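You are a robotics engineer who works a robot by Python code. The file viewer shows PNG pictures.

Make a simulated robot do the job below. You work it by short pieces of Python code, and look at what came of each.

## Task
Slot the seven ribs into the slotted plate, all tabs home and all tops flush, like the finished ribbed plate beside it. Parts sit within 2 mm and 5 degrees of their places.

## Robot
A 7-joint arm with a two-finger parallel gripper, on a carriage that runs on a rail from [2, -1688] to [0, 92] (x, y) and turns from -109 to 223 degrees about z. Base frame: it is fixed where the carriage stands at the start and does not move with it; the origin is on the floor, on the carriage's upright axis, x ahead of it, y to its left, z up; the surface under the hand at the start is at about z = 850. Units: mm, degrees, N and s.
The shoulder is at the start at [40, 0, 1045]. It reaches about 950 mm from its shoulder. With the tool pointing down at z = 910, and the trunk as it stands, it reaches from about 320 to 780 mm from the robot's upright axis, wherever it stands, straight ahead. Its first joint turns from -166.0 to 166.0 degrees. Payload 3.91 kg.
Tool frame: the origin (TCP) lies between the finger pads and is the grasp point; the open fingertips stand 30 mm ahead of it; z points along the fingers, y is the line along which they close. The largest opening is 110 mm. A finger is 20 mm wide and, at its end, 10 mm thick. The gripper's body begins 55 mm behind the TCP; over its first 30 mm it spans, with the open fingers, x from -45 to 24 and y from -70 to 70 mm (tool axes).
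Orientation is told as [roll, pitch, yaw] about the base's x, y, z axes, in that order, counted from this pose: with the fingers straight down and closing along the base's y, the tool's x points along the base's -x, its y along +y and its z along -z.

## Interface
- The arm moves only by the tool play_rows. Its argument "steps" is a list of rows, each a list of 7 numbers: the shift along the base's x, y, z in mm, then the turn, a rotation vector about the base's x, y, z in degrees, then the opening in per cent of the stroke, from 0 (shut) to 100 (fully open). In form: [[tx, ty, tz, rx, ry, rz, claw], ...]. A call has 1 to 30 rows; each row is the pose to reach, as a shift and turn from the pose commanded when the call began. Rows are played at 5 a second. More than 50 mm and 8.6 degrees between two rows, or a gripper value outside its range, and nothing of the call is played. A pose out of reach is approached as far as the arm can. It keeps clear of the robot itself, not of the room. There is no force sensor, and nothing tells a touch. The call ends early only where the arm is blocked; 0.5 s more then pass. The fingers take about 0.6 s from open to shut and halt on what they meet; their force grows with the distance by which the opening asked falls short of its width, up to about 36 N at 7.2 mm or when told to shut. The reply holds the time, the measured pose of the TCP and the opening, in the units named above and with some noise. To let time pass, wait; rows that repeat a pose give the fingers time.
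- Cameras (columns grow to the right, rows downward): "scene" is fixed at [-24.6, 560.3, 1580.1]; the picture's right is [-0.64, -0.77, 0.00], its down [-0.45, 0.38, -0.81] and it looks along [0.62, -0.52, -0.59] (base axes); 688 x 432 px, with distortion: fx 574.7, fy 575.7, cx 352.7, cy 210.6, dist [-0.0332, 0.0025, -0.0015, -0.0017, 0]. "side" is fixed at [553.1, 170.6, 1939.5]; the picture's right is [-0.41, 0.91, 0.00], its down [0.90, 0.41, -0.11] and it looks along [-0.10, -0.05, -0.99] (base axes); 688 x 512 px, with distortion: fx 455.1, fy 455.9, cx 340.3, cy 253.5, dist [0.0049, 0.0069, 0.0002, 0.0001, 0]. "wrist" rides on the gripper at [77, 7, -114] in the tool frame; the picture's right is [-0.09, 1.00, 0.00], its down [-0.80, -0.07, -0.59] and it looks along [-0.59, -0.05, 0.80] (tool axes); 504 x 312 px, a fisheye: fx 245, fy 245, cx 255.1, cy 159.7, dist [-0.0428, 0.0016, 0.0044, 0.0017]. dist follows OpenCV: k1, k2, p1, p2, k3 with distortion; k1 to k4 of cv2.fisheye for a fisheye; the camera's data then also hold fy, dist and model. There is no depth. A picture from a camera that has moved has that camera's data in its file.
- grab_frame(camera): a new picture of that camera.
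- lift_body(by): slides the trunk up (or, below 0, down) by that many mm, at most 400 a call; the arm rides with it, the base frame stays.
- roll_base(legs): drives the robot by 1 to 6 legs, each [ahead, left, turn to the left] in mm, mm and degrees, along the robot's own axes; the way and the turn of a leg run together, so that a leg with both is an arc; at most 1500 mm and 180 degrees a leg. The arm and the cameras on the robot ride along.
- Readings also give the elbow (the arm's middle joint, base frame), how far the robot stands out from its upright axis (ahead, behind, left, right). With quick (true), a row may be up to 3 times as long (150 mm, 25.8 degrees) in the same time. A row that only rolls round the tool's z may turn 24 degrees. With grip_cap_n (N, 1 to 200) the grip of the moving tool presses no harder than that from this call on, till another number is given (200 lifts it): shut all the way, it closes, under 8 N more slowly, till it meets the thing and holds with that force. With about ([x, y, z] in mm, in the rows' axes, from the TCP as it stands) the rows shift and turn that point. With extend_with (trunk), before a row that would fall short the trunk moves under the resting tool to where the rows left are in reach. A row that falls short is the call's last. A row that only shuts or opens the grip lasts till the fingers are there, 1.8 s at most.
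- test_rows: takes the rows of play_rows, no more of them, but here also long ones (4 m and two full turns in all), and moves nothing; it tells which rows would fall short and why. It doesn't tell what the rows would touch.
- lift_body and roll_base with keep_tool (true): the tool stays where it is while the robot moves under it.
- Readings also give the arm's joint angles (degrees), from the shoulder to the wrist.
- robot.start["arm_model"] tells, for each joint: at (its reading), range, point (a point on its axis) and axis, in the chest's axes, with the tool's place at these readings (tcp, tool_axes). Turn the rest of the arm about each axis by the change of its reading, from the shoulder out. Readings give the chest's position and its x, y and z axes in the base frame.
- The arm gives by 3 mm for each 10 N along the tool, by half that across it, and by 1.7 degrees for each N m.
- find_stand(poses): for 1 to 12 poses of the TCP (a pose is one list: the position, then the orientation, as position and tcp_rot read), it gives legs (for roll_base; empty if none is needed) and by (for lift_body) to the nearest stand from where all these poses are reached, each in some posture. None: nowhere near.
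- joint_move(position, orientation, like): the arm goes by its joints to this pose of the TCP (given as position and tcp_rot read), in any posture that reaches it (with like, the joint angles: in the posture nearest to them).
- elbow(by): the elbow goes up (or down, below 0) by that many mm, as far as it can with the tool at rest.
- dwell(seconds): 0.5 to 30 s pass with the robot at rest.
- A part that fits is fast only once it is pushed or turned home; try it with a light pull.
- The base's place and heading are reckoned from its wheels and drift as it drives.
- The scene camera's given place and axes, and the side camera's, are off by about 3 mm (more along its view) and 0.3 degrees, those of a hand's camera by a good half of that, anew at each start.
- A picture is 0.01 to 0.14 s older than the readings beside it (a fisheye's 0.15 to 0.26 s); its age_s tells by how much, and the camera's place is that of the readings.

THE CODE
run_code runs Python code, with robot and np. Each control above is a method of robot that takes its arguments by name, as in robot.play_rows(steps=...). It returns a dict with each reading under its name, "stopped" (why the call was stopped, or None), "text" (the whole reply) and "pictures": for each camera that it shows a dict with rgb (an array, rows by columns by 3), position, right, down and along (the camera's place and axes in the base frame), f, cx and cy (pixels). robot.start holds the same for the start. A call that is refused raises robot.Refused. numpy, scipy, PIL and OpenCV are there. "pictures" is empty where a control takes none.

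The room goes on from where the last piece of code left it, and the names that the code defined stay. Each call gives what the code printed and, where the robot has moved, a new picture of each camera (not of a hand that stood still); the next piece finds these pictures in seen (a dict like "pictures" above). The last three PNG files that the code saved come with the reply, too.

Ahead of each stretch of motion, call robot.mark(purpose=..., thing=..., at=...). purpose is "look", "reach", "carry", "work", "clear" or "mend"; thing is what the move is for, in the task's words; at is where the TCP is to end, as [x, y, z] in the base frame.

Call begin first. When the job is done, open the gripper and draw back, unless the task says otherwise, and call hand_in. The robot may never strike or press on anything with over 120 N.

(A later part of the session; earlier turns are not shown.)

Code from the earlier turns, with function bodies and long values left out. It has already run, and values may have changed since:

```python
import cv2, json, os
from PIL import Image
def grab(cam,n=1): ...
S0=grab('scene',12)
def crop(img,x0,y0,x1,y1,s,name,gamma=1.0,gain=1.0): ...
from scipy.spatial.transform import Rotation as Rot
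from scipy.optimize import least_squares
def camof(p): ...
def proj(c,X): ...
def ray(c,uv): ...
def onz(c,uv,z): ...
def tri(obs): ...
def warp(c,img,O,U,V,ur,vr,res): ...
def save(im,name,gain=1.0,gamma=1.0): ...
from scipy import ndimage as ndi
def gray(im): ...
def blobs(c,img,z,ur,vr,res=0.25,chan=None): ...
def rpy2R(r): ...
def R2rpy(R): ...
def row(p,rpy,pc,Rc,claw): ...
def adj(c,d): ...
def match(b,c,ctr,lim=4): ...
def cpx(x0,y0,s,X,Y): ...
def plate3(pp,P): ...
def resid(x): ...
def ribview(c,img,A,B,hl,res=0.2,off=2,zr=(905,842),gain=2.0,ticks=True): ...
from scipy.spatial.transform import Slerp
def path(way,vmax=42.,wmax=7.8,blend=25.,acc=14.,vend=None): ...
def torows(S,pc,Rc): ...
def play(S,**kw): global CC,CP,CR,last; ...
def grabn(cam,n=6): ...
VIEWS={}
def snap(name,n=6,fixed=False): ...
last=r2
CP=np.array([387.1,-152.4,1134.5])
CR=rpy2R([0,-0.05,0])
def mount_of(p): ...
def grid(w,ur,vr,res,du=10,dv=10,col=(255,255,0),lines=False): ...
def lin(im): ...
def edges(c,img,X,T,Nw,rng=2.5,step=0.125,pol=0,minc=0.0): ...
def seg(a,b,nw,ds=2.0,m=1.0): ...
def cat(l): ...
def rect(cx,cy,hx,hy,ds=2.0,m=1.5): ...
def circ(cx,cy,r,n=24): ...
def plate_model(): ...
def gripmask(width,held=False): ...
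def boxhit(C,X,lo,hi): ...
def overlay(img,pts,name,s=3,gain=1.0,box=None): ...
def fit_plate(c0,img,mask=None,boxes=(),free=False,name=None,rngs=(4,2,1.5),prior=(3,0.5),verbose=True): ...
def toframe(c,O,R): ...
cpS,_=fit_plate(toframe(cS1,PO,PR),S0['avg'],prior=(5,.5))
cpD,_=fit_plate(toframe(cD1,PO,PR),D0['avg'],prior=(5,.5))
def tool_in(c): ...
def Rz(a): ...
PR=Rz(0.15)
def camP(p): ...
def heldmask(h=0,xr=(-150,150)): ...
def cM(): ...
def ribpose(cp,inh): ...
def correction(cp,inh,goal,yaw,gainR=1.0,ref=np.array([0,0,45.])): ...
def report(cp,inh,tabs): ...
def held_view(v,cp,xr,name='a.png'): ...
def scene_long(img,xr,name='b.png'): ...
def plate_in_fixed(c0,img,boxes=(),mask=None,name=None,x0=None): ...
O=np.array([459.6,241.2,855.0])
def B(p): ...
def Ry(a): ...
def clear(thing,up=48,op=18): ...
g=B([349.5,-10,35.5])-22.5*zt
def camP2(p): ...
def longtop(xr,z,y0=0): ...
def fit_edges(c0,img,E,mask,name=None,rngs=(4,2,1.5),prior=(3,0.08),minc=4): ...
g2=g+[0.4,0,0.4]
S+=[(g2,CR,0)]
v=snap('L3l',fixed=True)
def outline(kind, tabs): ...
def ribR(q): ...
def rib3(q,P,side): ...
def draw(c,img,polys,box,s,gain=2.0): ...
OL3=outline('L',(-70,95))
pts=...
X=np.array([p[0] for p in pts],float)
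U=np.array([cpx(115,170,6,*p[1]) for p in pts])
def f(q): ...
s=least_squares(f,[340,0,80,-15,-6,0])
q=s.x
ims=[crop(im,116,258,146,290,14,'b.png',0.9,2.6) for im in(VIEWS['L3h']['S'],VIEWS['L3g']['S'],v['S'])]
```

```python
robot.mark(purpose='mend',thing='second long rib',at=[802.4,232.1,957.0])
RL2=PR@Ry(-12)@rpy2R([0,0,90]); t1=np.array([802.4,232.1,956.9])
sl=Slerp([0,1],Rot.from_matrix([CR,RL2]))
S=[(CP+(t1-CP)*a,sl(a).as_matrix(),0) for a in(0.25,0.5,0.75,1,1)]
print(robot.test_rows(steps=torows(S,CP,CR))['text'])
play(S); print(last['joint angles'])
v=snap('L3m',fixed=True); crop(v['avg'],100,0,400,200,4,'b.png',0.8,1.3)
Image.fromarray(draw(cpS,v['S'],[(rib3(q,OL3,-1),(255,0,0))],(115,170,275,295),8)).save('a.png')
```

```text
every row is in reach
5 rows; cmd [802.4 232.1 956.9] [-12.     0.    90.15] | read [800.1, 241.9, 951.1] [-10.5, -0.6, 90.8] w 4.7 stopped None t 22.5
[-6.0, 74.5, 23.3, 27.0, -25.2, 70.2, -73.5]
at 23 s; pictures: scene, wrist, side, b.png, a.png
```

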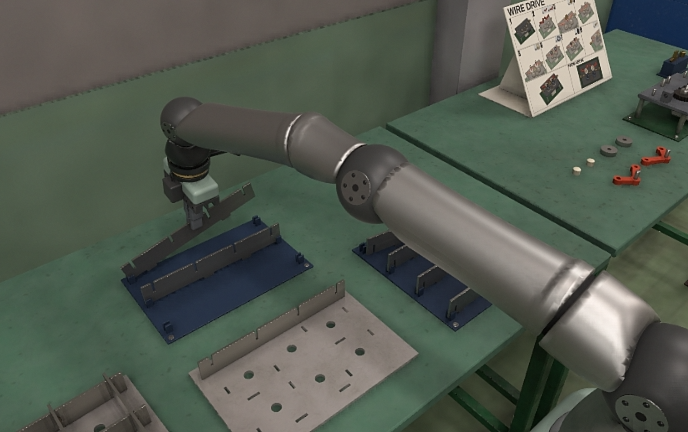

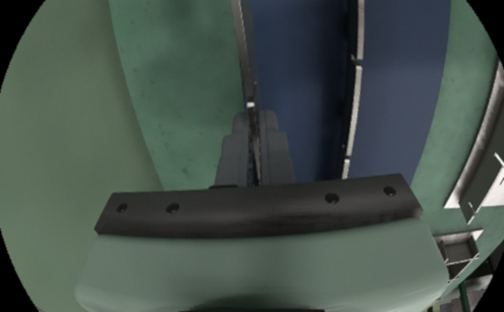

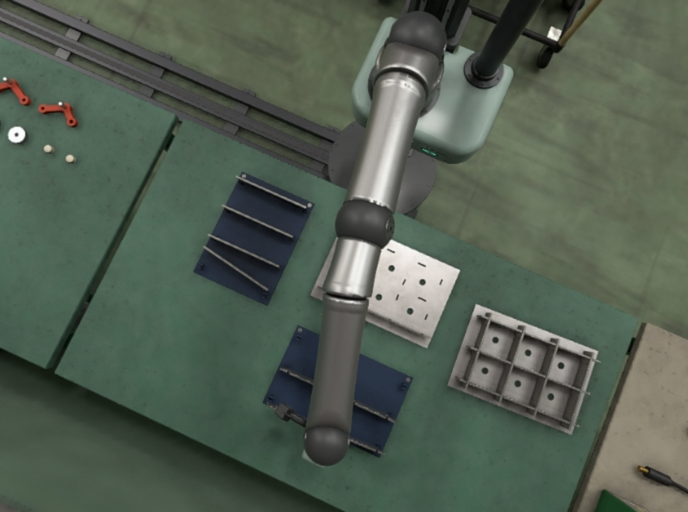

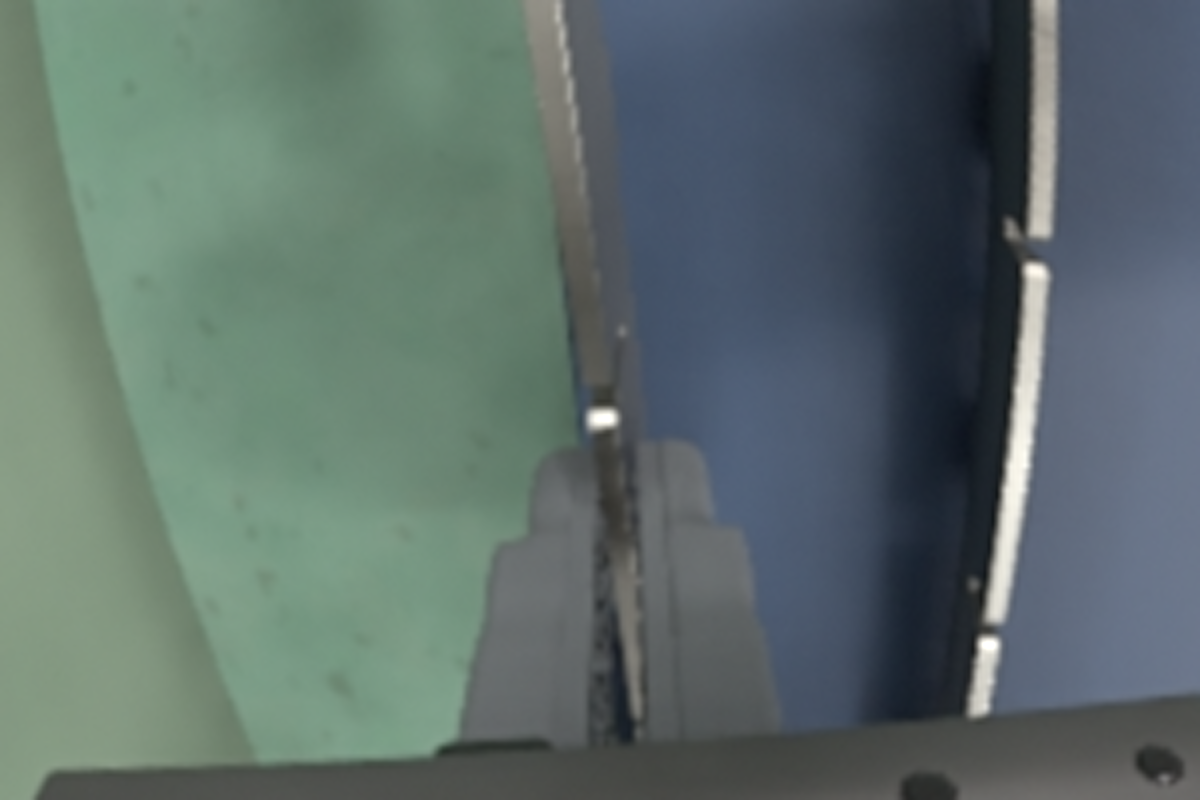

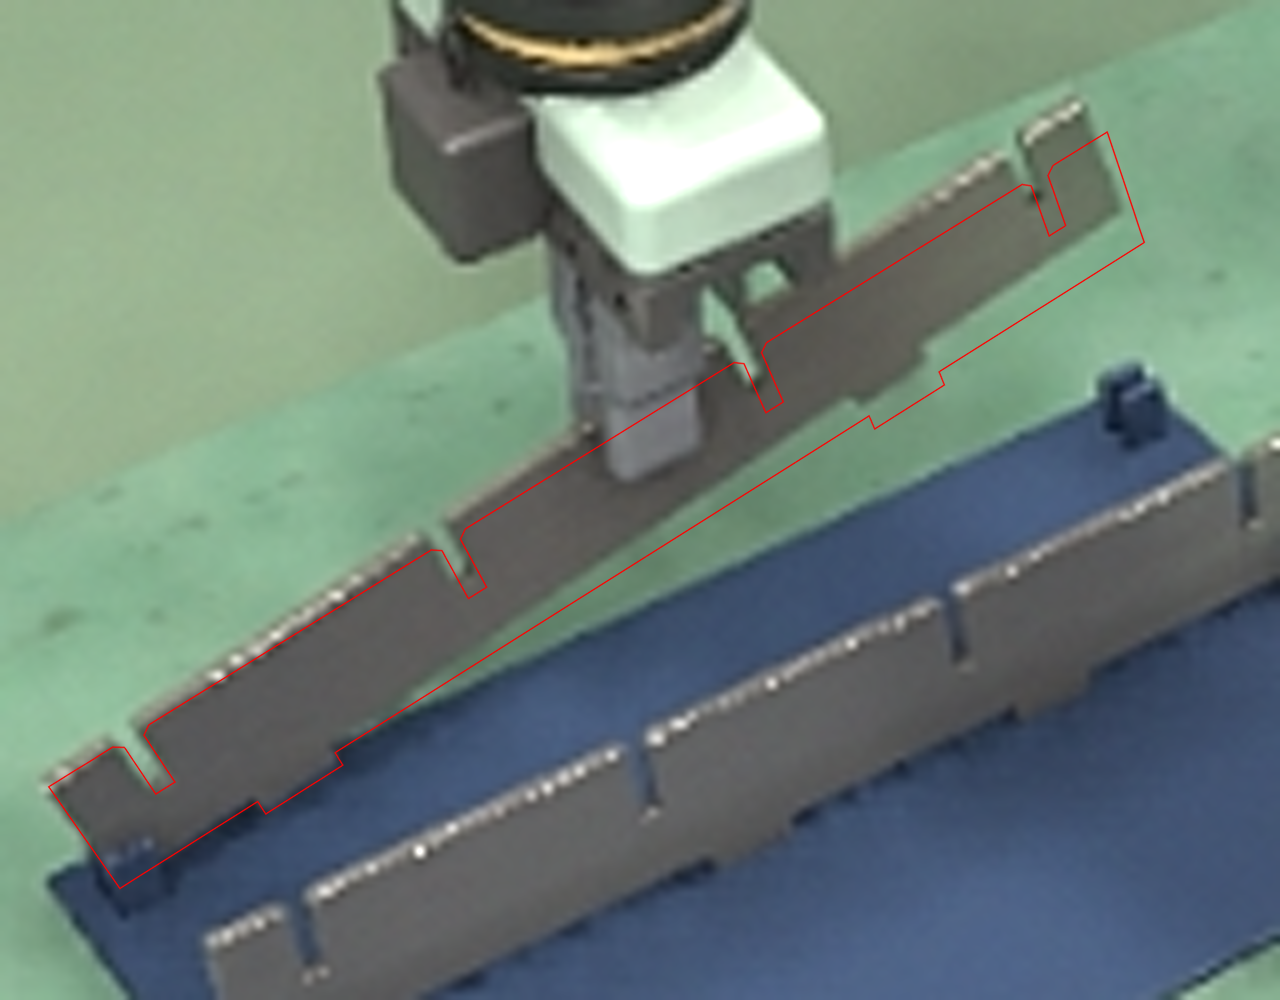

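```python
AM=robot.start['arm_model']
def fk(qq,chest=np.array([0,93.,1110.])):
    R=np.eye(3);t=np.zeros(3)
    for a0,a,p,ax in zip(AM['at'],qq,AM['point'],AM['axis']):
        ax=np.array(ax)/np.linalg.norm(ax); Ri=Rot.from_rotvec(ax*(a-a0),degrees=True).as_matrix(); p=np.array(p)
        t=t+R@(p-Ri@p); R=R@Ri
    return R@np.array(AM['tcp'])+t+chest, R@np.array(AM['tool_axes']).T
for k in('w1','L1h','L1g','L1p','L1r','L1s','L1t','L3h','L3g','L3l','L3m'):
    p=VIEWS[k]; a,R=fk(p['q']); print(k,'fk-cmd',a-p['CP'],R2rpy(R)-R2rpy(p['CR']),' read-cmd',p['pos']-p['CP'],p['rot']-R2rpy(p['CR']))
E=cat([longtop(275,43)])
for k in('L3h','L3g','L3l','L3m'):
    p=VIEWS[k]; c=camP2(p); c=adj(c,np.array([1.0,0.5,0.8,0,0,0]))
    c=fit_edges(c,p['avg'],E,gripmask(30 if k=='L3h' else 5),prior=(1,0.02)); tp,tR=tool_in(c); print(k,tp-(p['CP']-O)@PR,R2rpy(tR))
ims=[grid(warp(cpD,VIEWS[k]['D'],[0,0,43],[0,1,0],[1,0,0],(-160,160),(320,370),0.25)*1.8,(-160,160),(320,370),0.25) for k in('L3l','L3m')]
Image.fromarray(np.vstack(ims)).save('c.png')
ims=[crop(VIEWS[k]['S'],116,258,146,290,14,'b.png',0.9,2.6) for k in('L3g','L3l','L3m')]
Image.fromarray(np.hstack(ims)).save('b.png')
crop(VIEWS['L3m']['S'],290,245,315,270,30,'a.png',0.9,3);
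```

```text
w1 fk-cmd [ 0.04 -0.1   1.57] [0.06 0.11 0.01]  read-cmd [ 0.   0.1 -0.3] [ 0.   -0.05  0.  ]
L1h fk-cmd [-0.14  1.69  1.55] [ 0.14  0.25 -0.16]  read-cmd [0.7 2.  0.1] [ 0.   0.2 -0.2]
L1g fk-cmd [ 0.35 -0.17  2.47] [ 0.06  0.23 -0.12]  read-cmd [ 0.61  1.03 -0.65] [ 0.   0.2 -0.1]
L1p fk-cmd [-0.11 -0.8   0.86] [-0.15  0.17 -0.02]  read-cmd [0.11 0.06 0.75] [-0.2   0.1  -0.02]
L1r fk-cmd [0.31 0.63 0.34] [0.01 0.17 0.08]  read-cmd [1.07 0.88 0.5 ] [0.  0.2 0.1]
L1s fk-cmd [0.69 0.17 2.85] [-0.21  0.18  0.1 ]  read-cmd [-1.23  0.98  1.8 ] [-0.1  0.2  0. ]
L1t fk-cmd [-1.2   0.91  0.22] [-0.19  0.21  0.2 ]  read-cmd [-1.23  1.08 -0.2 ] [-0.1  0.2  0.1]
L3h fk-cmd [ 0.16 -0.16 -0.18] [ 0.05  0.03 -0.13]  read-cmd [ 0.42  2.21 -1.29] [-0.    0.   -0.15]
L3g fk-cmd [-2.17 -0.38 -0.93] [ 1.15  0.01 -0.07]  read-cmd [-1.23  1.2  -0.89] [ 1.    0.   -0.05]
L3l fk-cmd [ 0.68  5.72 -6.08] [ 0.73 -0.63 -0.62]  read-cmd [ 2.17  9.2  -7.69] [ 0.9  -0.5  -0.55]
L3m fk-cmd [-2.69  6.01 -4.81] [ 1.36 -0.59  0.52]  read-cmd [-2.3  9.8 -5.8] [ 1.5  -0.6   0.65]
fit n 88 rms 0.16 [-0.69  0.41 -1.04 -0.    0.   -0.02  0.03] sd [0.33 0.43 1.35 0.02 0.02 0.03 0.04]
L3h [-1.17  0.5  -1.92] [-10.88  -0.28  89.93]
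fit n 74 rms 0.15 [ 0.66  0.96 -2.07  0.   -0.    0.01  0.01] sd [0.51 0.55 1.48 0.02 0.02 0.02 0.05]
L3g [-2.25  0.53 -1.54] [-9.93 -0.16 89.96]
fit n 100 rms 0.24 [ 1.2   0.32 -4.13  0.   -0.    0.03  0.11] sd [0.11 0.2  0.43 0.02 0.02 0.03 0.04]
L3l [  1.44   8.28 -11.35] [-10.06  -0.75  89.45]
fit n 100 rms 0.21 [-0.35  0.2  -3.14 -0.    0.   -0.01  0.12] sd [0.12 0.16 0.41 0.02 0.02 0.02 0.04]
L3m [-3.96  8.79 -7.77] [-10.54  -0.73  90.64]
at 23 s; pictures: c.png, b.png, a.png
```

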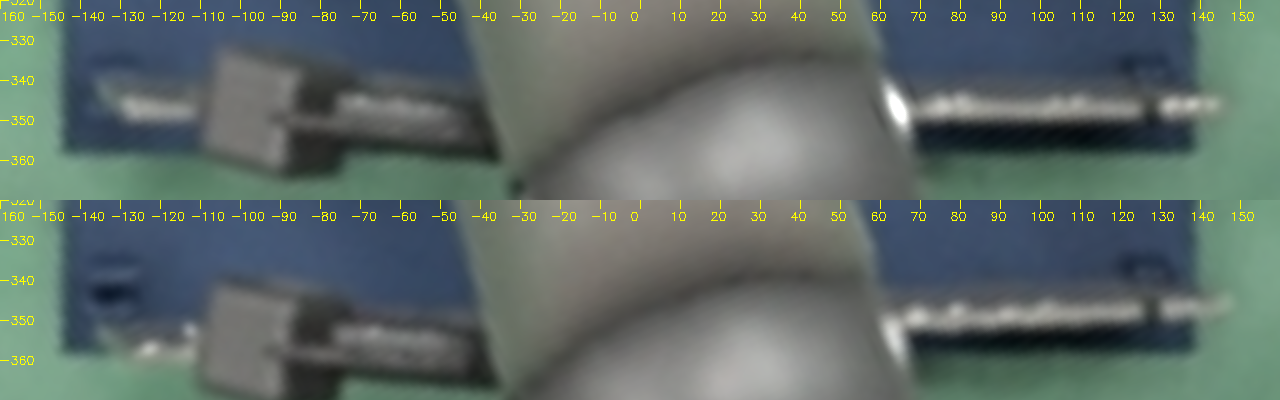

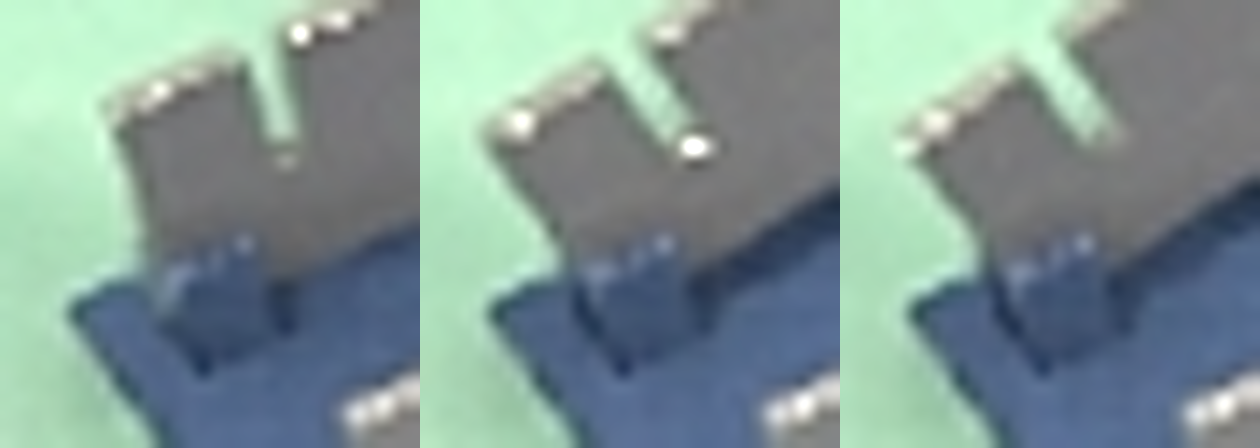

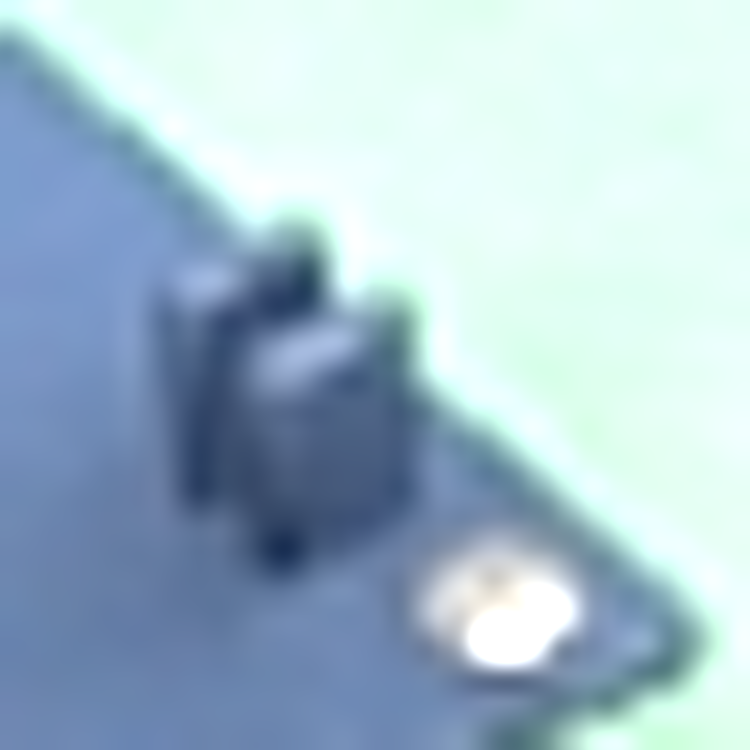

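```python
def Rx(a): return Rot.from_euler('x',a,degrees=True).as_matrix()
def handR(lean,tilt,yaw=0): return PR@Rz(yaw)@Ry(-lean)@Rx(tilt)@rpy2R([0,0,90])
Gact=(np.array([799.6,240.4,951.0])+22.5*rpy2R([-10.5,-0.6,90.8])[:,2]-O)@PR; print('G now',Gact)
Gcmd=(CP+22.5*CR[:,2]-O)@PR; print('G cmd',Gcmd)
piv=np.array([0,137,5.])
def Gat(dpsi): return piv+Rx(dpsi)@(Gact*[0,1,1]-piv)
S=[]
for a in(0.08,0.2,0.36,0.54,0.72,0.87,0.96,1,1):
    d=10.2*a; G=Gat(d); k=max(0,1-a/0.36)
    G[0]=349.7-0.1*(G[2]-13)+0.9+k*2.2
    G[1:]+=k*(Gcmd-Gact)[1:]+(1-k)*np.array([-1,0])
    R=handR(12-(12-9.2)*a,0.6*(1-k)+d); S.append((B(G)-22.5*R[:,2],R,0))
    W=S[-1][0]-205*R[:,2]; print(a,G,S[-1][0],round(np.linalg.norm(W-[40,93,1110]),1))
robot.mark(purpose='mend',thing='second long rib',at=[float(a) for a in S[-1][0]])
t=robot.test_rows(steps=torows(S,CP,CR))['text']; print(t)
if t.startswith('every'):
    play(S); print(last['joint angles'],last['position']-CP,last['tcp_rot']-R2rpy(CR))
    v=snap('L3n',fixed=True); crop(v['avg'],100,0,400,200,4,'b.png',0.8,1.3)
    crop(v['S'],115,170,275,295,8,'a.png',1,2)
    Image.fromarray(np.vstack([grid(warp(cpD,VIEWS[k]['D'],[0,0,43],[0,1,0],[1,0,0],(-160,160),(320,370),0.25)*1.8,(-160,160),(320,370),0.25) for k in('L1t','L3n')])).save('c.png')
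```

```text
G now [344.09  -1.41  73.88]
G cmd [347.45 -10.    79.89]
0.08 [346.42  -9.28  76.58] [801.45 232.44 953.6 ] 733.7
0.2 [345.99  -8.15  71.58] [801.15 233.02 948.61] 733.5
0.36 [345.41  -6.54  64.87] [800.75 233.88 941.9 ] 733.4
0.54 [345.87  -8.38  60.27] [801.43 231.32 937.27] 734.2
0.72 [346.34 -10.08  55.62] [802.11 228.91 932.57] 735.2
0.87 [346.73 -11.38  51.7 ] [802.68 227.01 928.59] 736.2
0.96 [346.97 -12.11  49.33] [803.03 225.93 926.17] 736.9
1 [347.07 -12.42  48.28] [803.18 225.46 925.1 ] 737.2
1 [347.07 -12.42  48.28] [803.18 225.46 925.1 ] 737.2
every row is in reach
9 rows; cmd [803.18 225.46 925.1 ] [ -9.36 -10.66  91.9 ] | read [802.4, 226.7, 924.6] [-8.7, -11.2, 91.9] w 3.8 stopped None t 24.8
[-1.1, 77.9, 29.3, 26.0, -19.5, 68.6, -80.0] [-0.78  1.24 -0.5 ] [ 0.66 -0.54  0.  ]
at 25 s; pictures: scene, wrist, side, b.png, a.png, c.png
```

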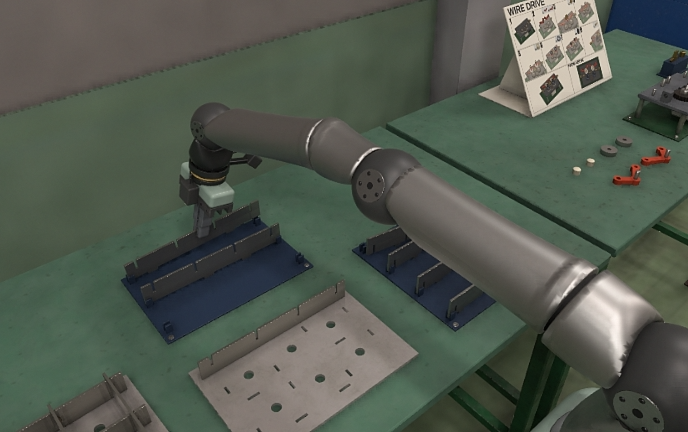

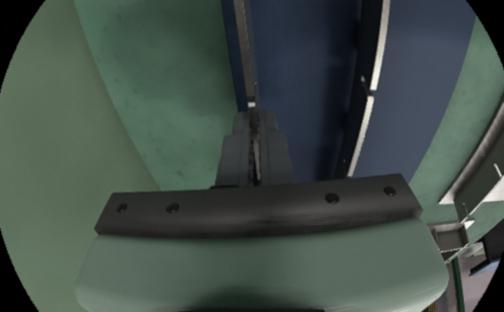

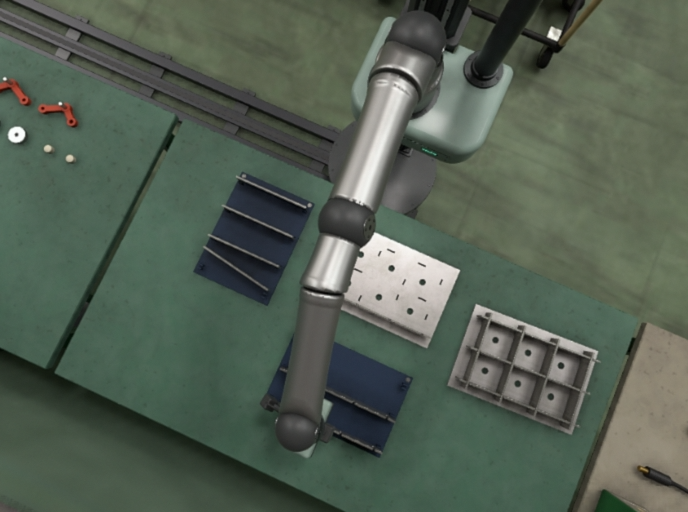

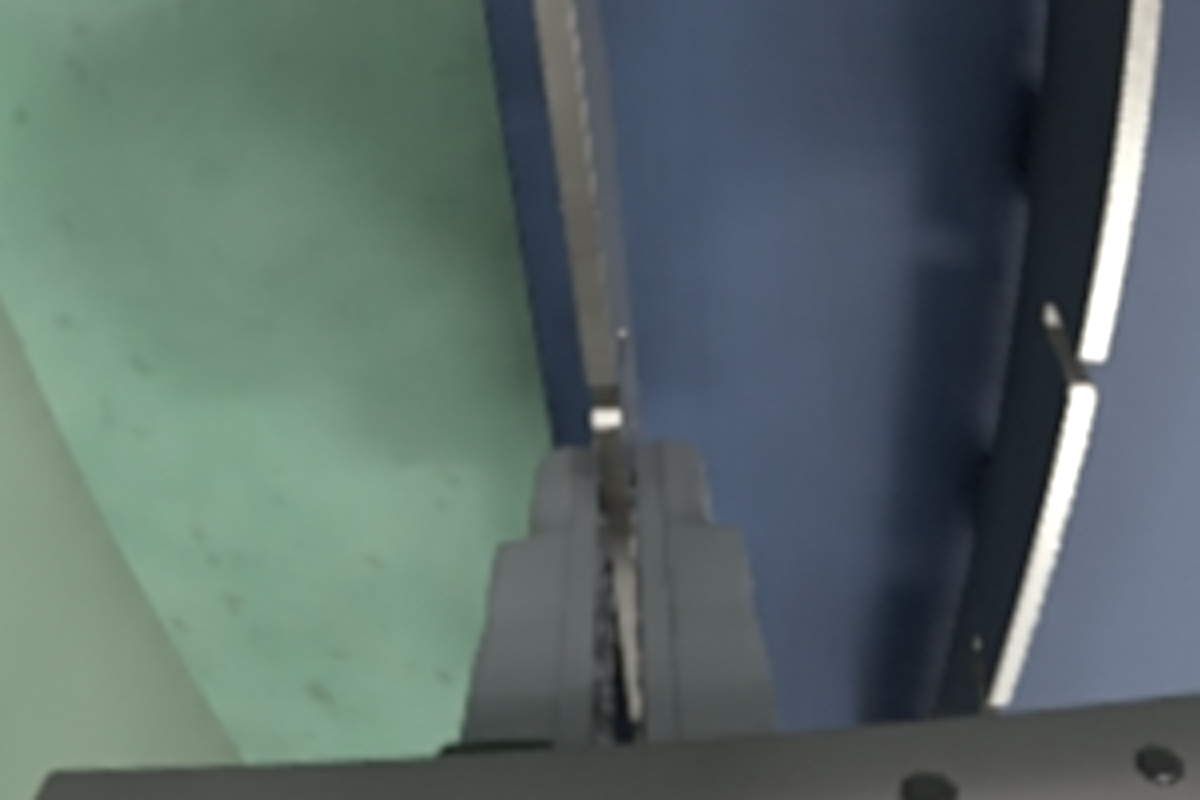

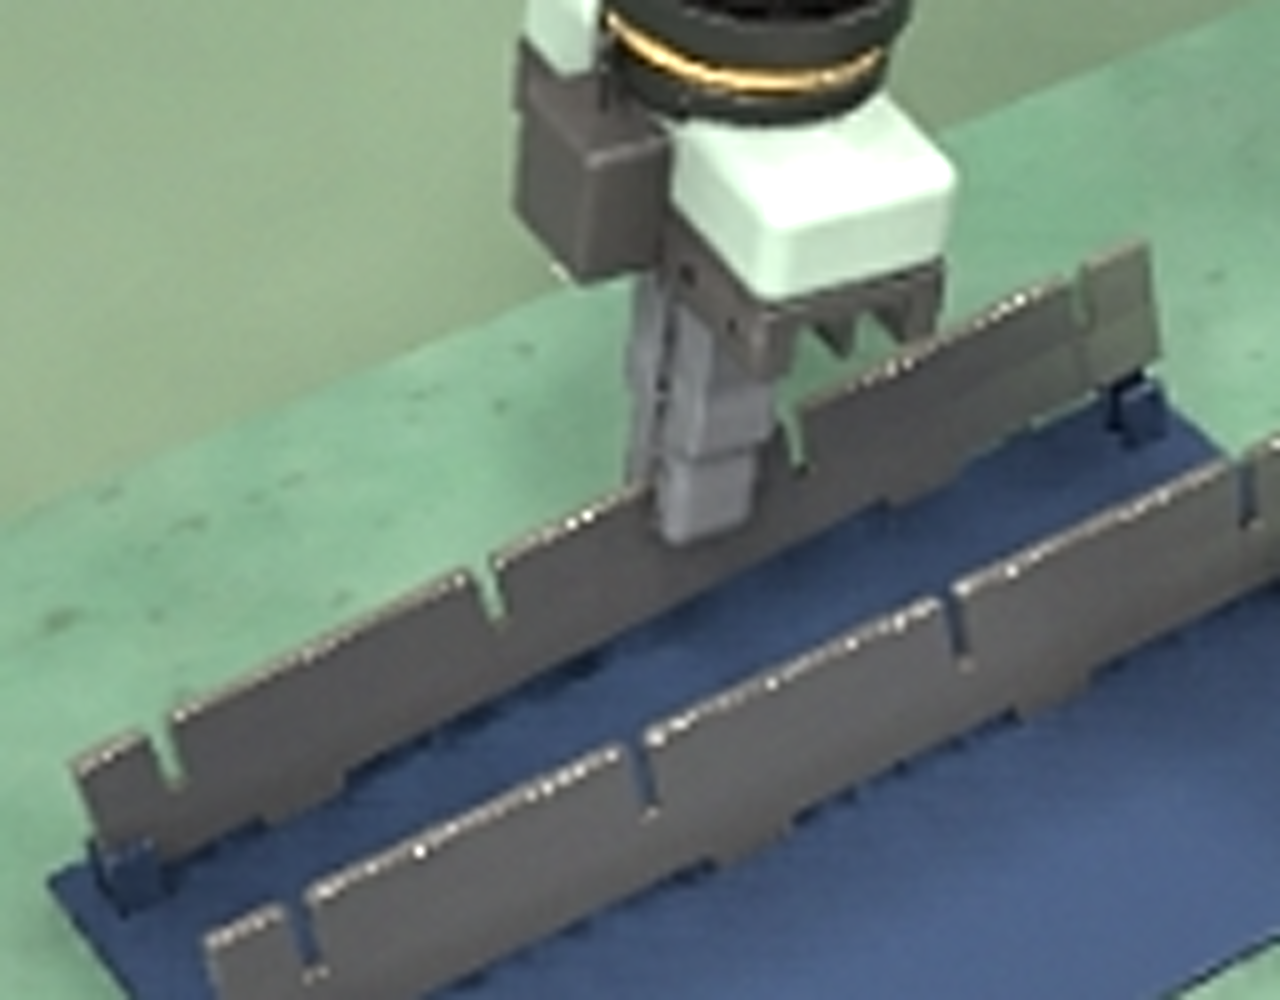

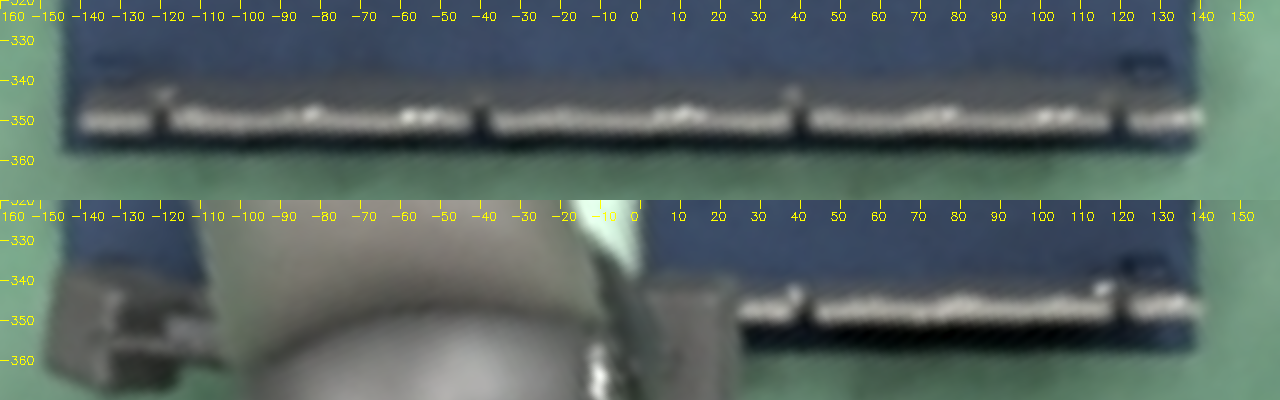

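```python
def sil(q,P,C,ds=3.,m=1.5):
    """silhouette samples of the extruded outline in rib frame (n,u,w), seen from C"""
    Cr=ribR(q).T@(C-q[:3]); near=np.sign(Cr[0]); L=[]
    for i in range(len(P)):
        a,b=P[i],P[(i+1)%len(P)]
        if np.linalg.norm(b-a)<4.5: continue
        t=(b-a)/np.linalg.norm(b-a); no=np.array([-t[1],t[0]])
        e=seg([0,*a],[0,*b],[0,*no],ds,m); vis=((Cr[1:]-e[0][:,1:])@no)>0
        e[0][:,0]=np.where(vis,-near*2,near*2); L.append(e)
    return cat(L)
def edges_col(c,img,X,T,N,rng,step=0.125):
    uv=proj(c,X); t=proj(c,X+0.2*T)-uv; t/=np.linalg.norm(t,axis=1)[:,None]; n=np.stack([-t[:,1],t[:,0]],1)
    n*=np.sign(((proj(c,X+0.2*N)-uv)*n).sum(1))[:,None]
    ss=np.arange(-rng-1,rng+1+1e-6,step); D=0
    ch=[img[...,0]-img[...,1],img[...,2]-img[...,0]]
    for g,wt in((gray(img),0.5),(ch[0],1.5),(ch[1],1.)):
        co=ndi.spline_filter(g); pr=0
        for o in(-0.7,0,0.7):
            m=uv[:,None,:]+ss[None,:,None]*n[:,None,:]+o*t[:,None,:]
            pr=pr+ndi.map_coordinates(co,[m[...,1],m[...,0]],order=3,mode='nearest',prefilter=False)/3
        D=D+(wt*ndi.gaussian_filter1d(pr,0.35/step,axis=1,order=1)/step)**2
    d=np.sqrt(D);k=int(1/step); i=d[:,k:-k].argmax(1)+k; ar=np.arange(len(i))
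    a,b,cc=d[ar,i-1],d[ar,i],d[ar,i+1]; off=ss[i]+step*np.clip(0.5*(a-cc)/(a-2*b+cc-1e-9),-1,1)
    return uv+off[:,None]*n,n,b,(i>k)&(i<len(ss)-k-1)&(b>5)
def fit_rib(q0,P,views,extra=None,skip=None,rngs=(2.5,1.5,1.2),sd0=(3,3,3,2,2,2)):
    q=np.array(q0,float)
    for rg in rngs:
        D=[]
        for c,img,keep in views:
            X,T,N=sil(q,P,c['C']); R=ribR(q); uv,n,b,ok=edges_col(c,img,X@R.T+q[:3],T@R.T,N@R.T,rg)
            ok&=keep(X); D.append((c,X[ok],uv[ok],n[ok]))
        def f(x):
            r=[((proj(c,X@ribR(x).T+x[:3])-uv)*n).sum(1)/0.25 for c,X,uv,n in D]
            r=np.concatenate(r); r=np.sign(r)*np.sqrt(np.log1p(r*r))
            return np.r_[r,(x-q0)/sd0,extra(x) if extra else []]
        s=least_squares(f,q+1e-3); q=s.x
    print('rib',q,'n',[len(d[1]) for d in D],'sd',np.sqrt(np.diag(np.linalg.inv(s.jac.T@s.jac)))); return q,D
def ribpt(q,p): return q[:3]+ribR(q)@np.array(p,float)
nofork=lambda X:~((np.abs(X[:,1])>122)&(X[:,2]<-24))
q0,D=fit_rib([350,0,43,0,0,0],OL3,[(cpS,S0['avg'],nofork)],extra=lambda x:[(x[0]-350)/.05,x[4]/.05,x[5]/.05])
q,D=fit_rib([345.8,-0.5,51.5,-3.3,-6.8,0.2],OL3,[(cpS,v['S'],lambda X:~((X[:,1]>122)&(X[:,2]<-24))&((X[:,1]>15)|(X[:,1]<-85)|(X[:,2]<-30)))],
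   extra=lambda x:[(ribpt(x,[0,135,-35])[0]-350)/.15,(ribpt(x,[0,130,0])[0]-346.2)/.3,(proj(cpD,ribpt(x,[0,30,0]))-proj(cpD,[347.5,30,43]))@(cpD['R'][:2,0])/.12])
for p in([0,140,-40],[0,-140,-40],[0,-128,-40],[0,-10,-7.5]): print(p,ribpt(q,p))
Image.fromarray(draw(cpS,v['S'],[(rib3(q,OL3,-1),(255,0,0))],(115,190,275,295),8)).save('a.png')
ims=[crop(VIEWS[k]['S'],244,205,268,230,20,'b.png',0.9,2.6) for k in('L3h','L3m','L3n')]
Image.fromarray(np.hstack(ims)).save('b.png')
ims=[grid(warp(cpS,VIEWS['L3m']['S'],[xr,0,0],[0,1,0],[0,0,1],(y0-15,y0+15),(25,-10),0.07)*3,(y0-15,y0+15),(25,-10),0.07,5,5) for xr,y0 in((343.5,-134),(193.5,-134),(193.5,134))]
Image.fromarray(np.hstack(ims)).save('c.png')
```

```text
rib [350.    -0.19  43.65  -0.01   0.     0.01] n [207] sd [0.05 0.09 0.07 0.06 0.05 0.05]
rib [345.5    0.16  52.36  -3.47  -5.71  -0.06] n [184] sd [0.2  0.11 0.17 0.08 0.19 0.07]
[0, 140, -40] [350.47 137.48   4.2 ]
[0, -140, -40] [ 348.48 -142.01   21.07]
[0, -128, -40] [ 348.56 -130.03   20.35]
[0, -10, -7.5] [346.17 -10.27  45.52]
at 25 s; pictures: a.png, b.png, c.png
```

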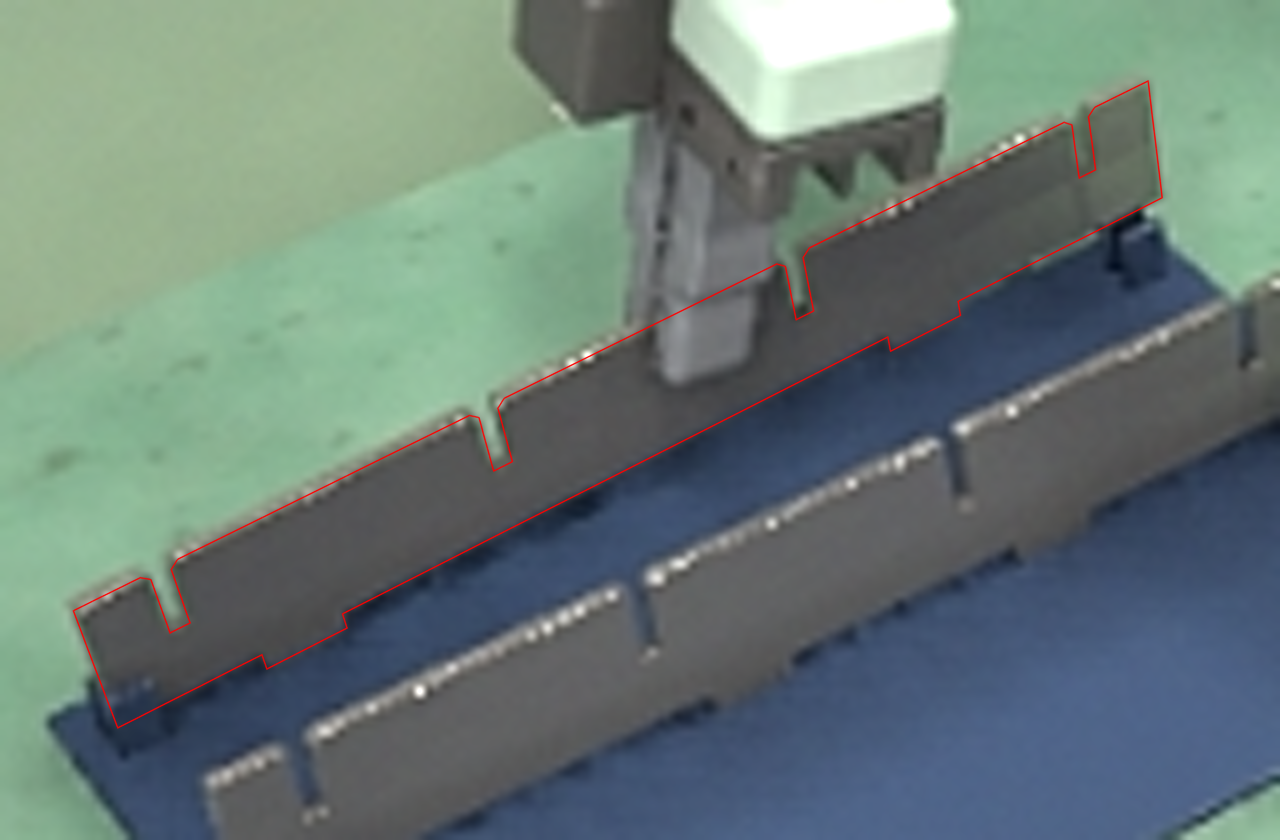

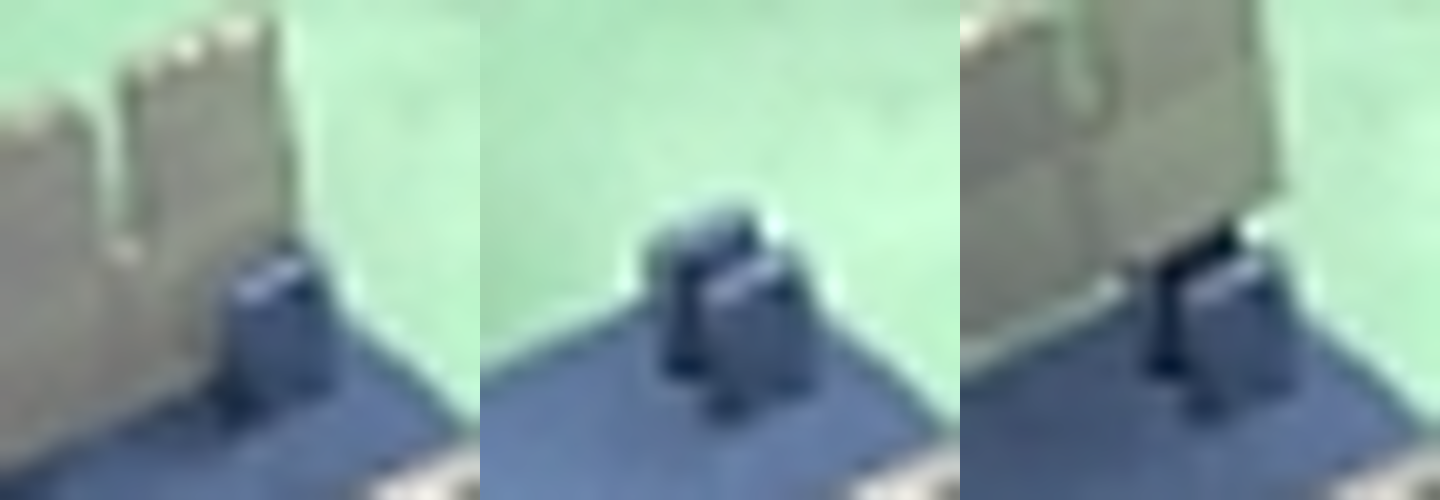

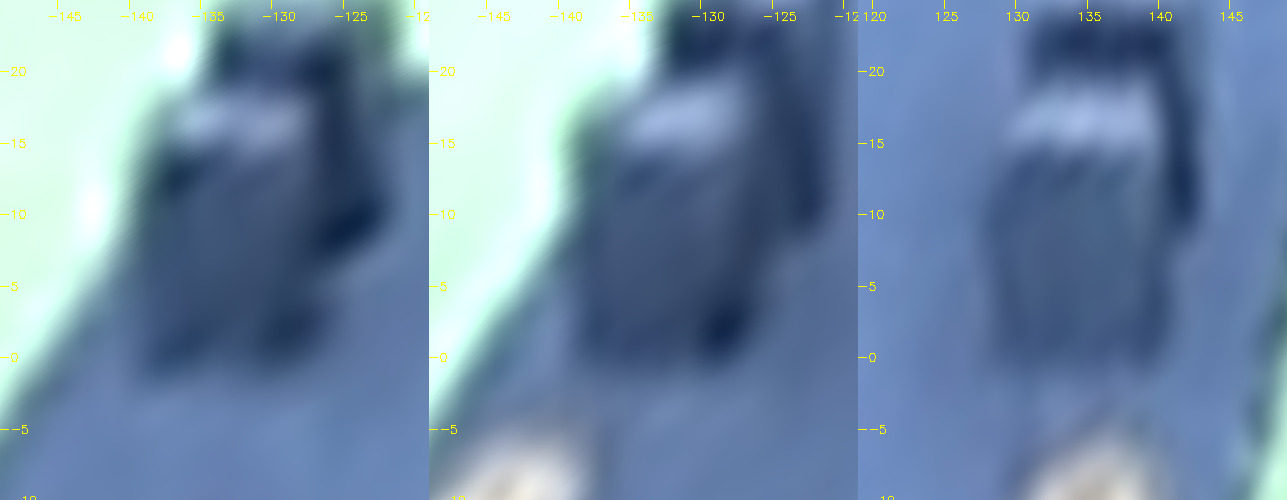

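```python
G0=(CP+22.5*CR[:,2]-O)@PR; S=[]
for lean,d in((8.6,0),(8.0,0.1),(7.9,0.3),(7.8,0.55),(7.8,0.8),(7.8,1),(7.8,1)):
    R=handR(lean,10.8); G=G0+d*np.array([-0.35,-9,3.0]); S.append((B(G)-22.5*R[:,2],R,0))
    print(G,round(np.linalg.norm(S[-1][0]-205*R[:,2]-[40,93,1110]),1))
robot.mark(purpose='mend',thing='second long rib',at=[float(a) for a in S[-1][0]])
t=robot.test_rows(steps=torows(S,CP,CR))['text']; print(t)
if t.startswith('every'):
    play(S); print(last['joint angles'],last['position']-CP,last['tcp_rot']-R2rpy(CR))
    v=snap('L3o',fixed=True); crop(v['avg'],100,0,400,200,4,'b.png',0.8,1.3)
    Image.fromarray(draw(cpS,v['S'],[(rib3(q,OL3,-1),(255,0,0))],(115,190,275,295),8)).save('a.png')
```

```text
[347.07 -12.42  48.28] 739.5
[347.04 -13.32  48.58] 741.7
[346.97 -15.12  49.18] 741.8
[346.88 -17.37  49.93] 741.8
[346.79 -19.62  50.68] 741.5
[346.72 -21.42  51.28] 741.3
[346.72 -21.42  51.28] 741.3
every row is in reach
7 rows; cmd [803.39 216.46 928.18] [ -7.94 -10.7   91.63] | read [802.3, 225.2, 923.7] [-7.2, -11.5, 91.3] w 3.4 stopped None t 26.5
[-2.0, 80.1, 29.4, 20.9, -19.0, 72.5, -80.7] [-1.09  8.74 -4.48] [ 0.74 -0.8  -0.33]
at 26 s; pictures: scene, wrist, side, b.png, a.png
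```

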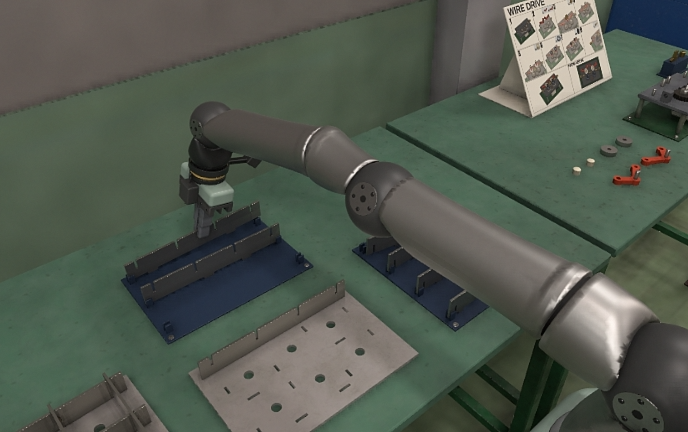

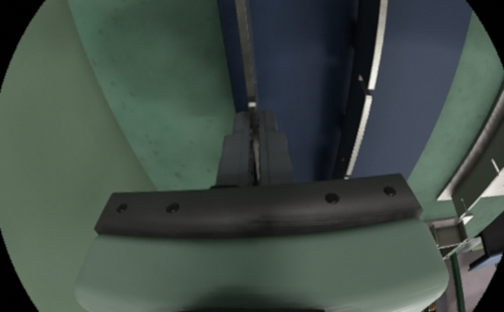

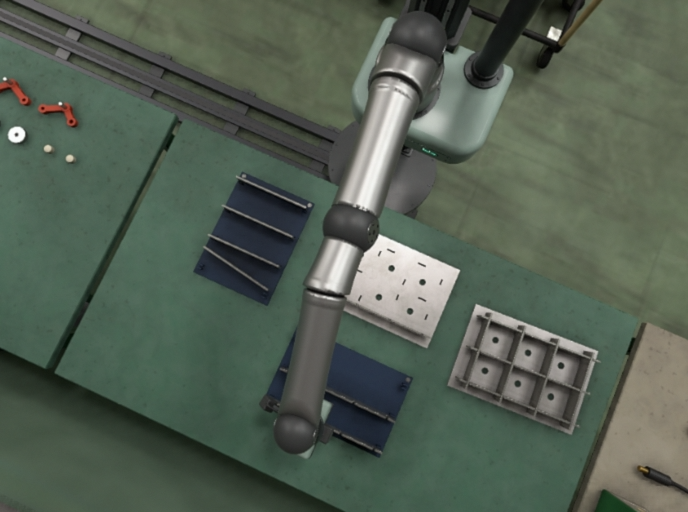

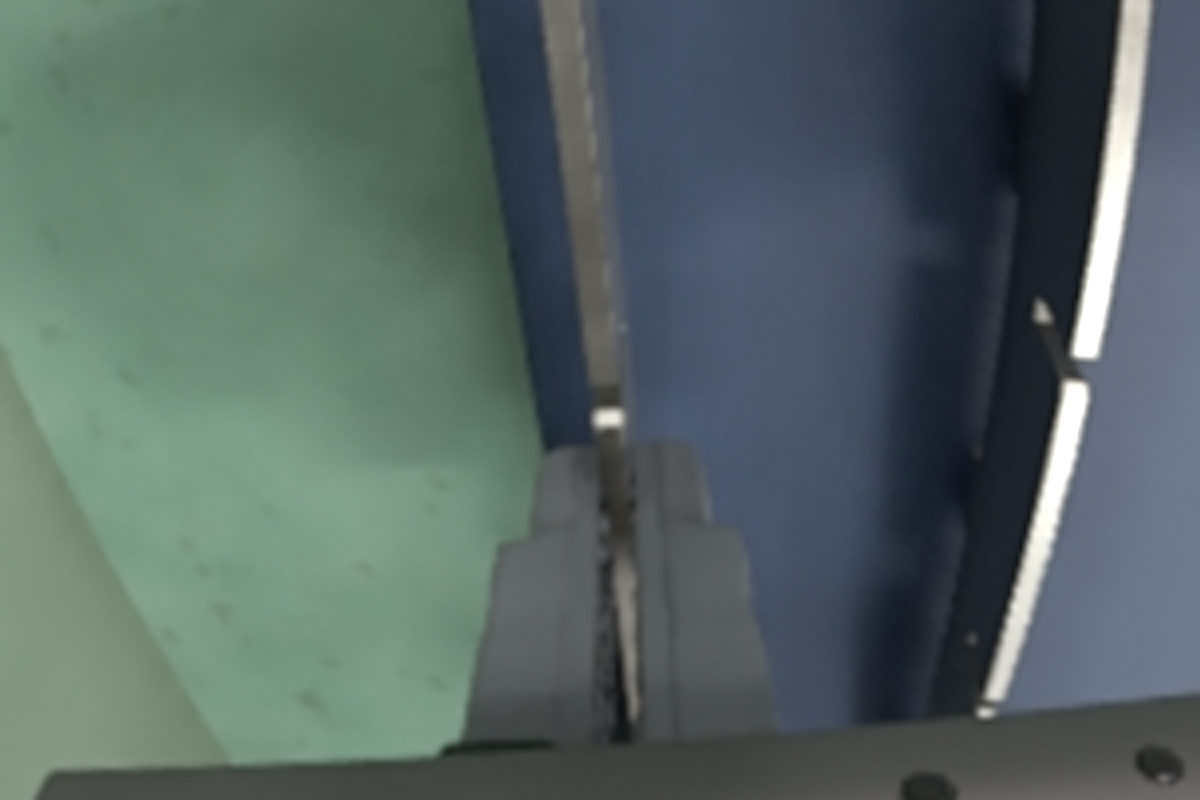

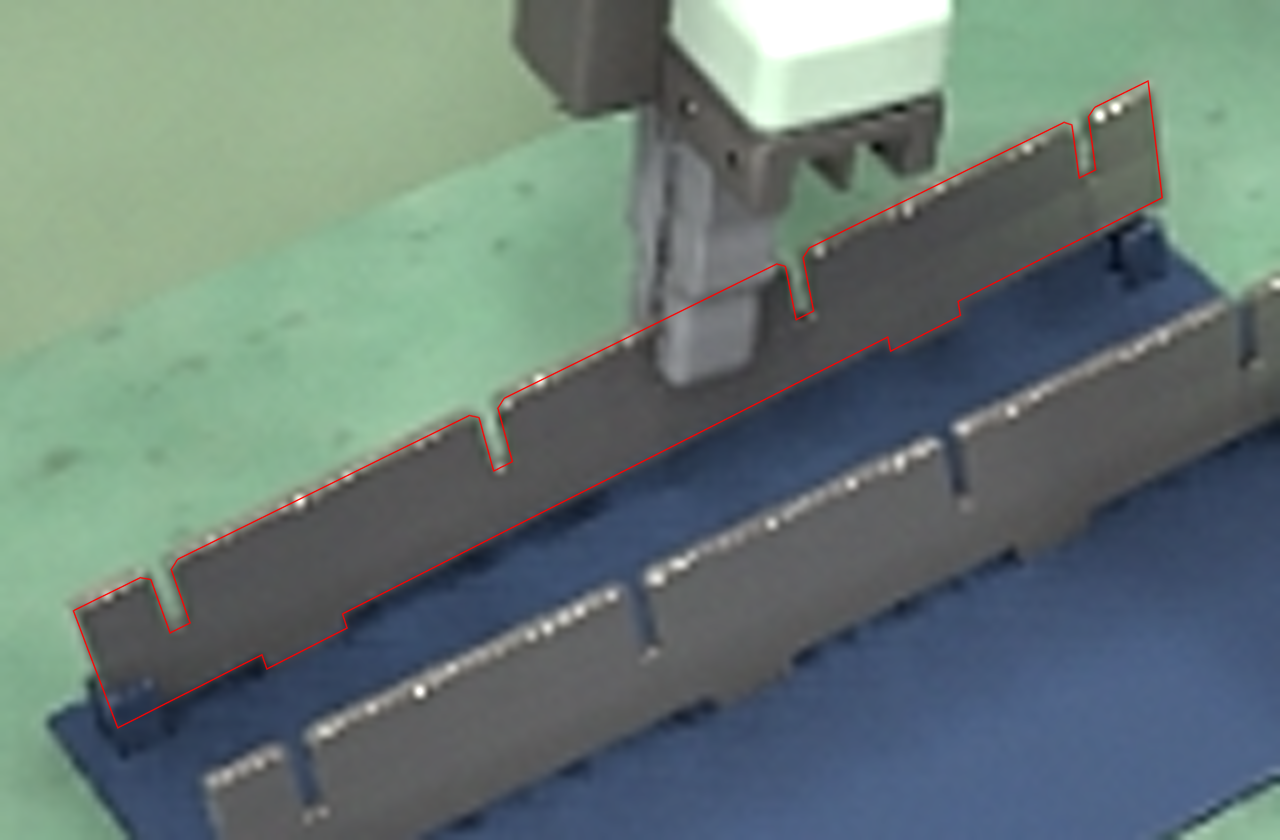

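```python
def held_top(u0,u1,notches=(-40,)):
    L=[]
    br=[u0]+[a for n in notches for a in(n-5,n+5)]+[u1]
    for a,b in zip(br[::2],br[1::2]): L.append(seg([2,a,0],[2,b,0],[-1,0,0],2,0.5))
    return cat(L)
def joint(key,q0,name=None):
    p=VIEWS[key]; c0=adj(camP2(p),np.array([1.0,0.5,0.0,0,0,0])); g=gray(p['avg']); mask=gripmask(4)
    E2=longtop(275,43); Eh=held_top(-100,-28)
    Ek=cat([seg([-1.2,-37.6,-2],[1.2,-37.6,-2],[0,1,0],0.4,0)])
    x=np.r_[np.zeros(6),q0,0]
    keep=lambda X:~((X[:,1]>122)&(X[:,2]<-24))&((X[:,1]>15)|(X[:,1]<-85)|(X[:,2]<-30))
    # coarse camera
    c1=fit_edges(c0,p['avg'],E2,mask,prior=(1,0.02)); x[:3]=c1['C']-c0['C']
    for rg in(3,2,1.2,1.2):
        c=adj(c0,x[:6]);q=x[6:12];R=ribR(q)
        u2,n2,_,o2=edges(c,g,*E2,rg,pol=1,minc=4); qq=np.round(proj(c,E2[0])).astype(int); o2&=~mask[np.clip(qq[:,1],0,311),np.clip(qq[:,0],0,503)]
        EE=cat([Eh,Ek]); uh,nh,_,oh=edges(c,g,EE[0]@R.T+q[:3],EE[1]@R.T,EE[2]@R.T,rg,pol=1,minc=4)
        X,T,N=sil(q,OL3,cpS['C']); us,ns,_,os_=edges_col(cpS,p['S'],X@R.T+q[:3],T@R.T,N@R.T,min(rg,2)); os_&=keep(X)
        def f(x):
            c=adj(c0,x[:6]);q=x[6:12];R=ribR(q)
            r=np.r_[(((proj(c,E2[0][o2])-u2[o2])*n2[o2]).sum(1)-x[12])/.25,(((proj(c,EE[0][oh]@R.T+q[:3])-uh[oh])*nh[oh]).sum(1)-x[12])/.25,((proj(cpS,X[os_]@R.T+q[:3]+[0,-.19,.65])-us[os_])*ns[os_]).sum(1)/.3]
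            r=np.sign(r)*np.sqrt(np.log1p(r*r))
            tp,tR=tool_in(c); G=tp+tR@[0,-0.25,22.5]
            return np.r_[r,x[:3]/1.,x[3:6]/.05,x[12]/.2,(ribpt(q,[0,134,-35])[0]-350)/.2,(ribpt(q,[0,130,0])[0]-346.4)/.3,((G-q[:3])@R[:,0])/.15]
        s=least_squares(f,x+1e-3); x=s.x
    q=x[6:12]; c=adj(c0,x[:6]); tp,tR=tool_in(c)
    print(key,'cam',x[:6],'rib',q,'\n  -end',ribpt(q,[0,-130,-40]),'+corner',ribpt(q,[0,140,-40]),'G',tp+tR[:,2]*22.5,'Gcmd',(p['CP']+22.5*p['CR'][:,2]-O)@PR,'G in rib',(tp+tR[:,2]*22.5-q[:3])@ribR(q),'closing axis',tR[:,1]*100,'rib n',ribR(q)[:,0]*100)
    if name: overlay(p['avg'],[(u2[o2],(255,0,0)),(uh[oh],(255,0,0)),(proj(c,EE[0]@ribR(q).T+q[:3]),(0,255,0))],name,s=5,gain=1.5,box=(180,0,420,200))
    return q,c
qn,cn=joint('L3n',q); qo,co=joint('L3o',q,'a.png')
```

```text
fit n 88 rms 0.13 [-1.41 -0.93  0.11  0.    0.    0.01  0.09] sd [0.33 0.51 0.84 0.02 0.02 0.02 0.04]
L3n cam [-1.41 -0.86 -0.05  0.01  0.02  0.03] rib [345.29   0.51  51.96  -3.58  -5.6   -0.16] 
  -end [ 348.02 -131.74   20.32] +corner [350.43 137.72   3.52] G [345.41 -11.76  47.42] Gcmd [347.07 -12.42  48.28] G in rib [ -0.29 -11.96  -5.3 ] closing axis [-98.87  -0.01 -15.02] rib n [99.52 -0.28  9.76]
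fit n 90 rms 0.13 [ 1.02 -0.83  0.1   0.01 -0.    0.03  0.1 ] sd [0.34 0.51 0.82 0.02 0.02 0.03 0.04]
L3o cam [ 1.36 -1.26  0.83  0.01 -0.    0.07] rib [344.67   0.18  51.27  -3.31  -5.7   -0.47] 
  -end [ 346.81 -131.94   19.01] +corner [350.57 137.59   3.49] G [344.81 -12.44  47.18] Gcmd [346.72 -21.42  51.28] G in rib [ -0.16 -12.36  -4.82] closing axis [-99.23   0.3  -12.38] rib n [99.5  -0.82  9.94]
at 26 s; pictures: a.png
```

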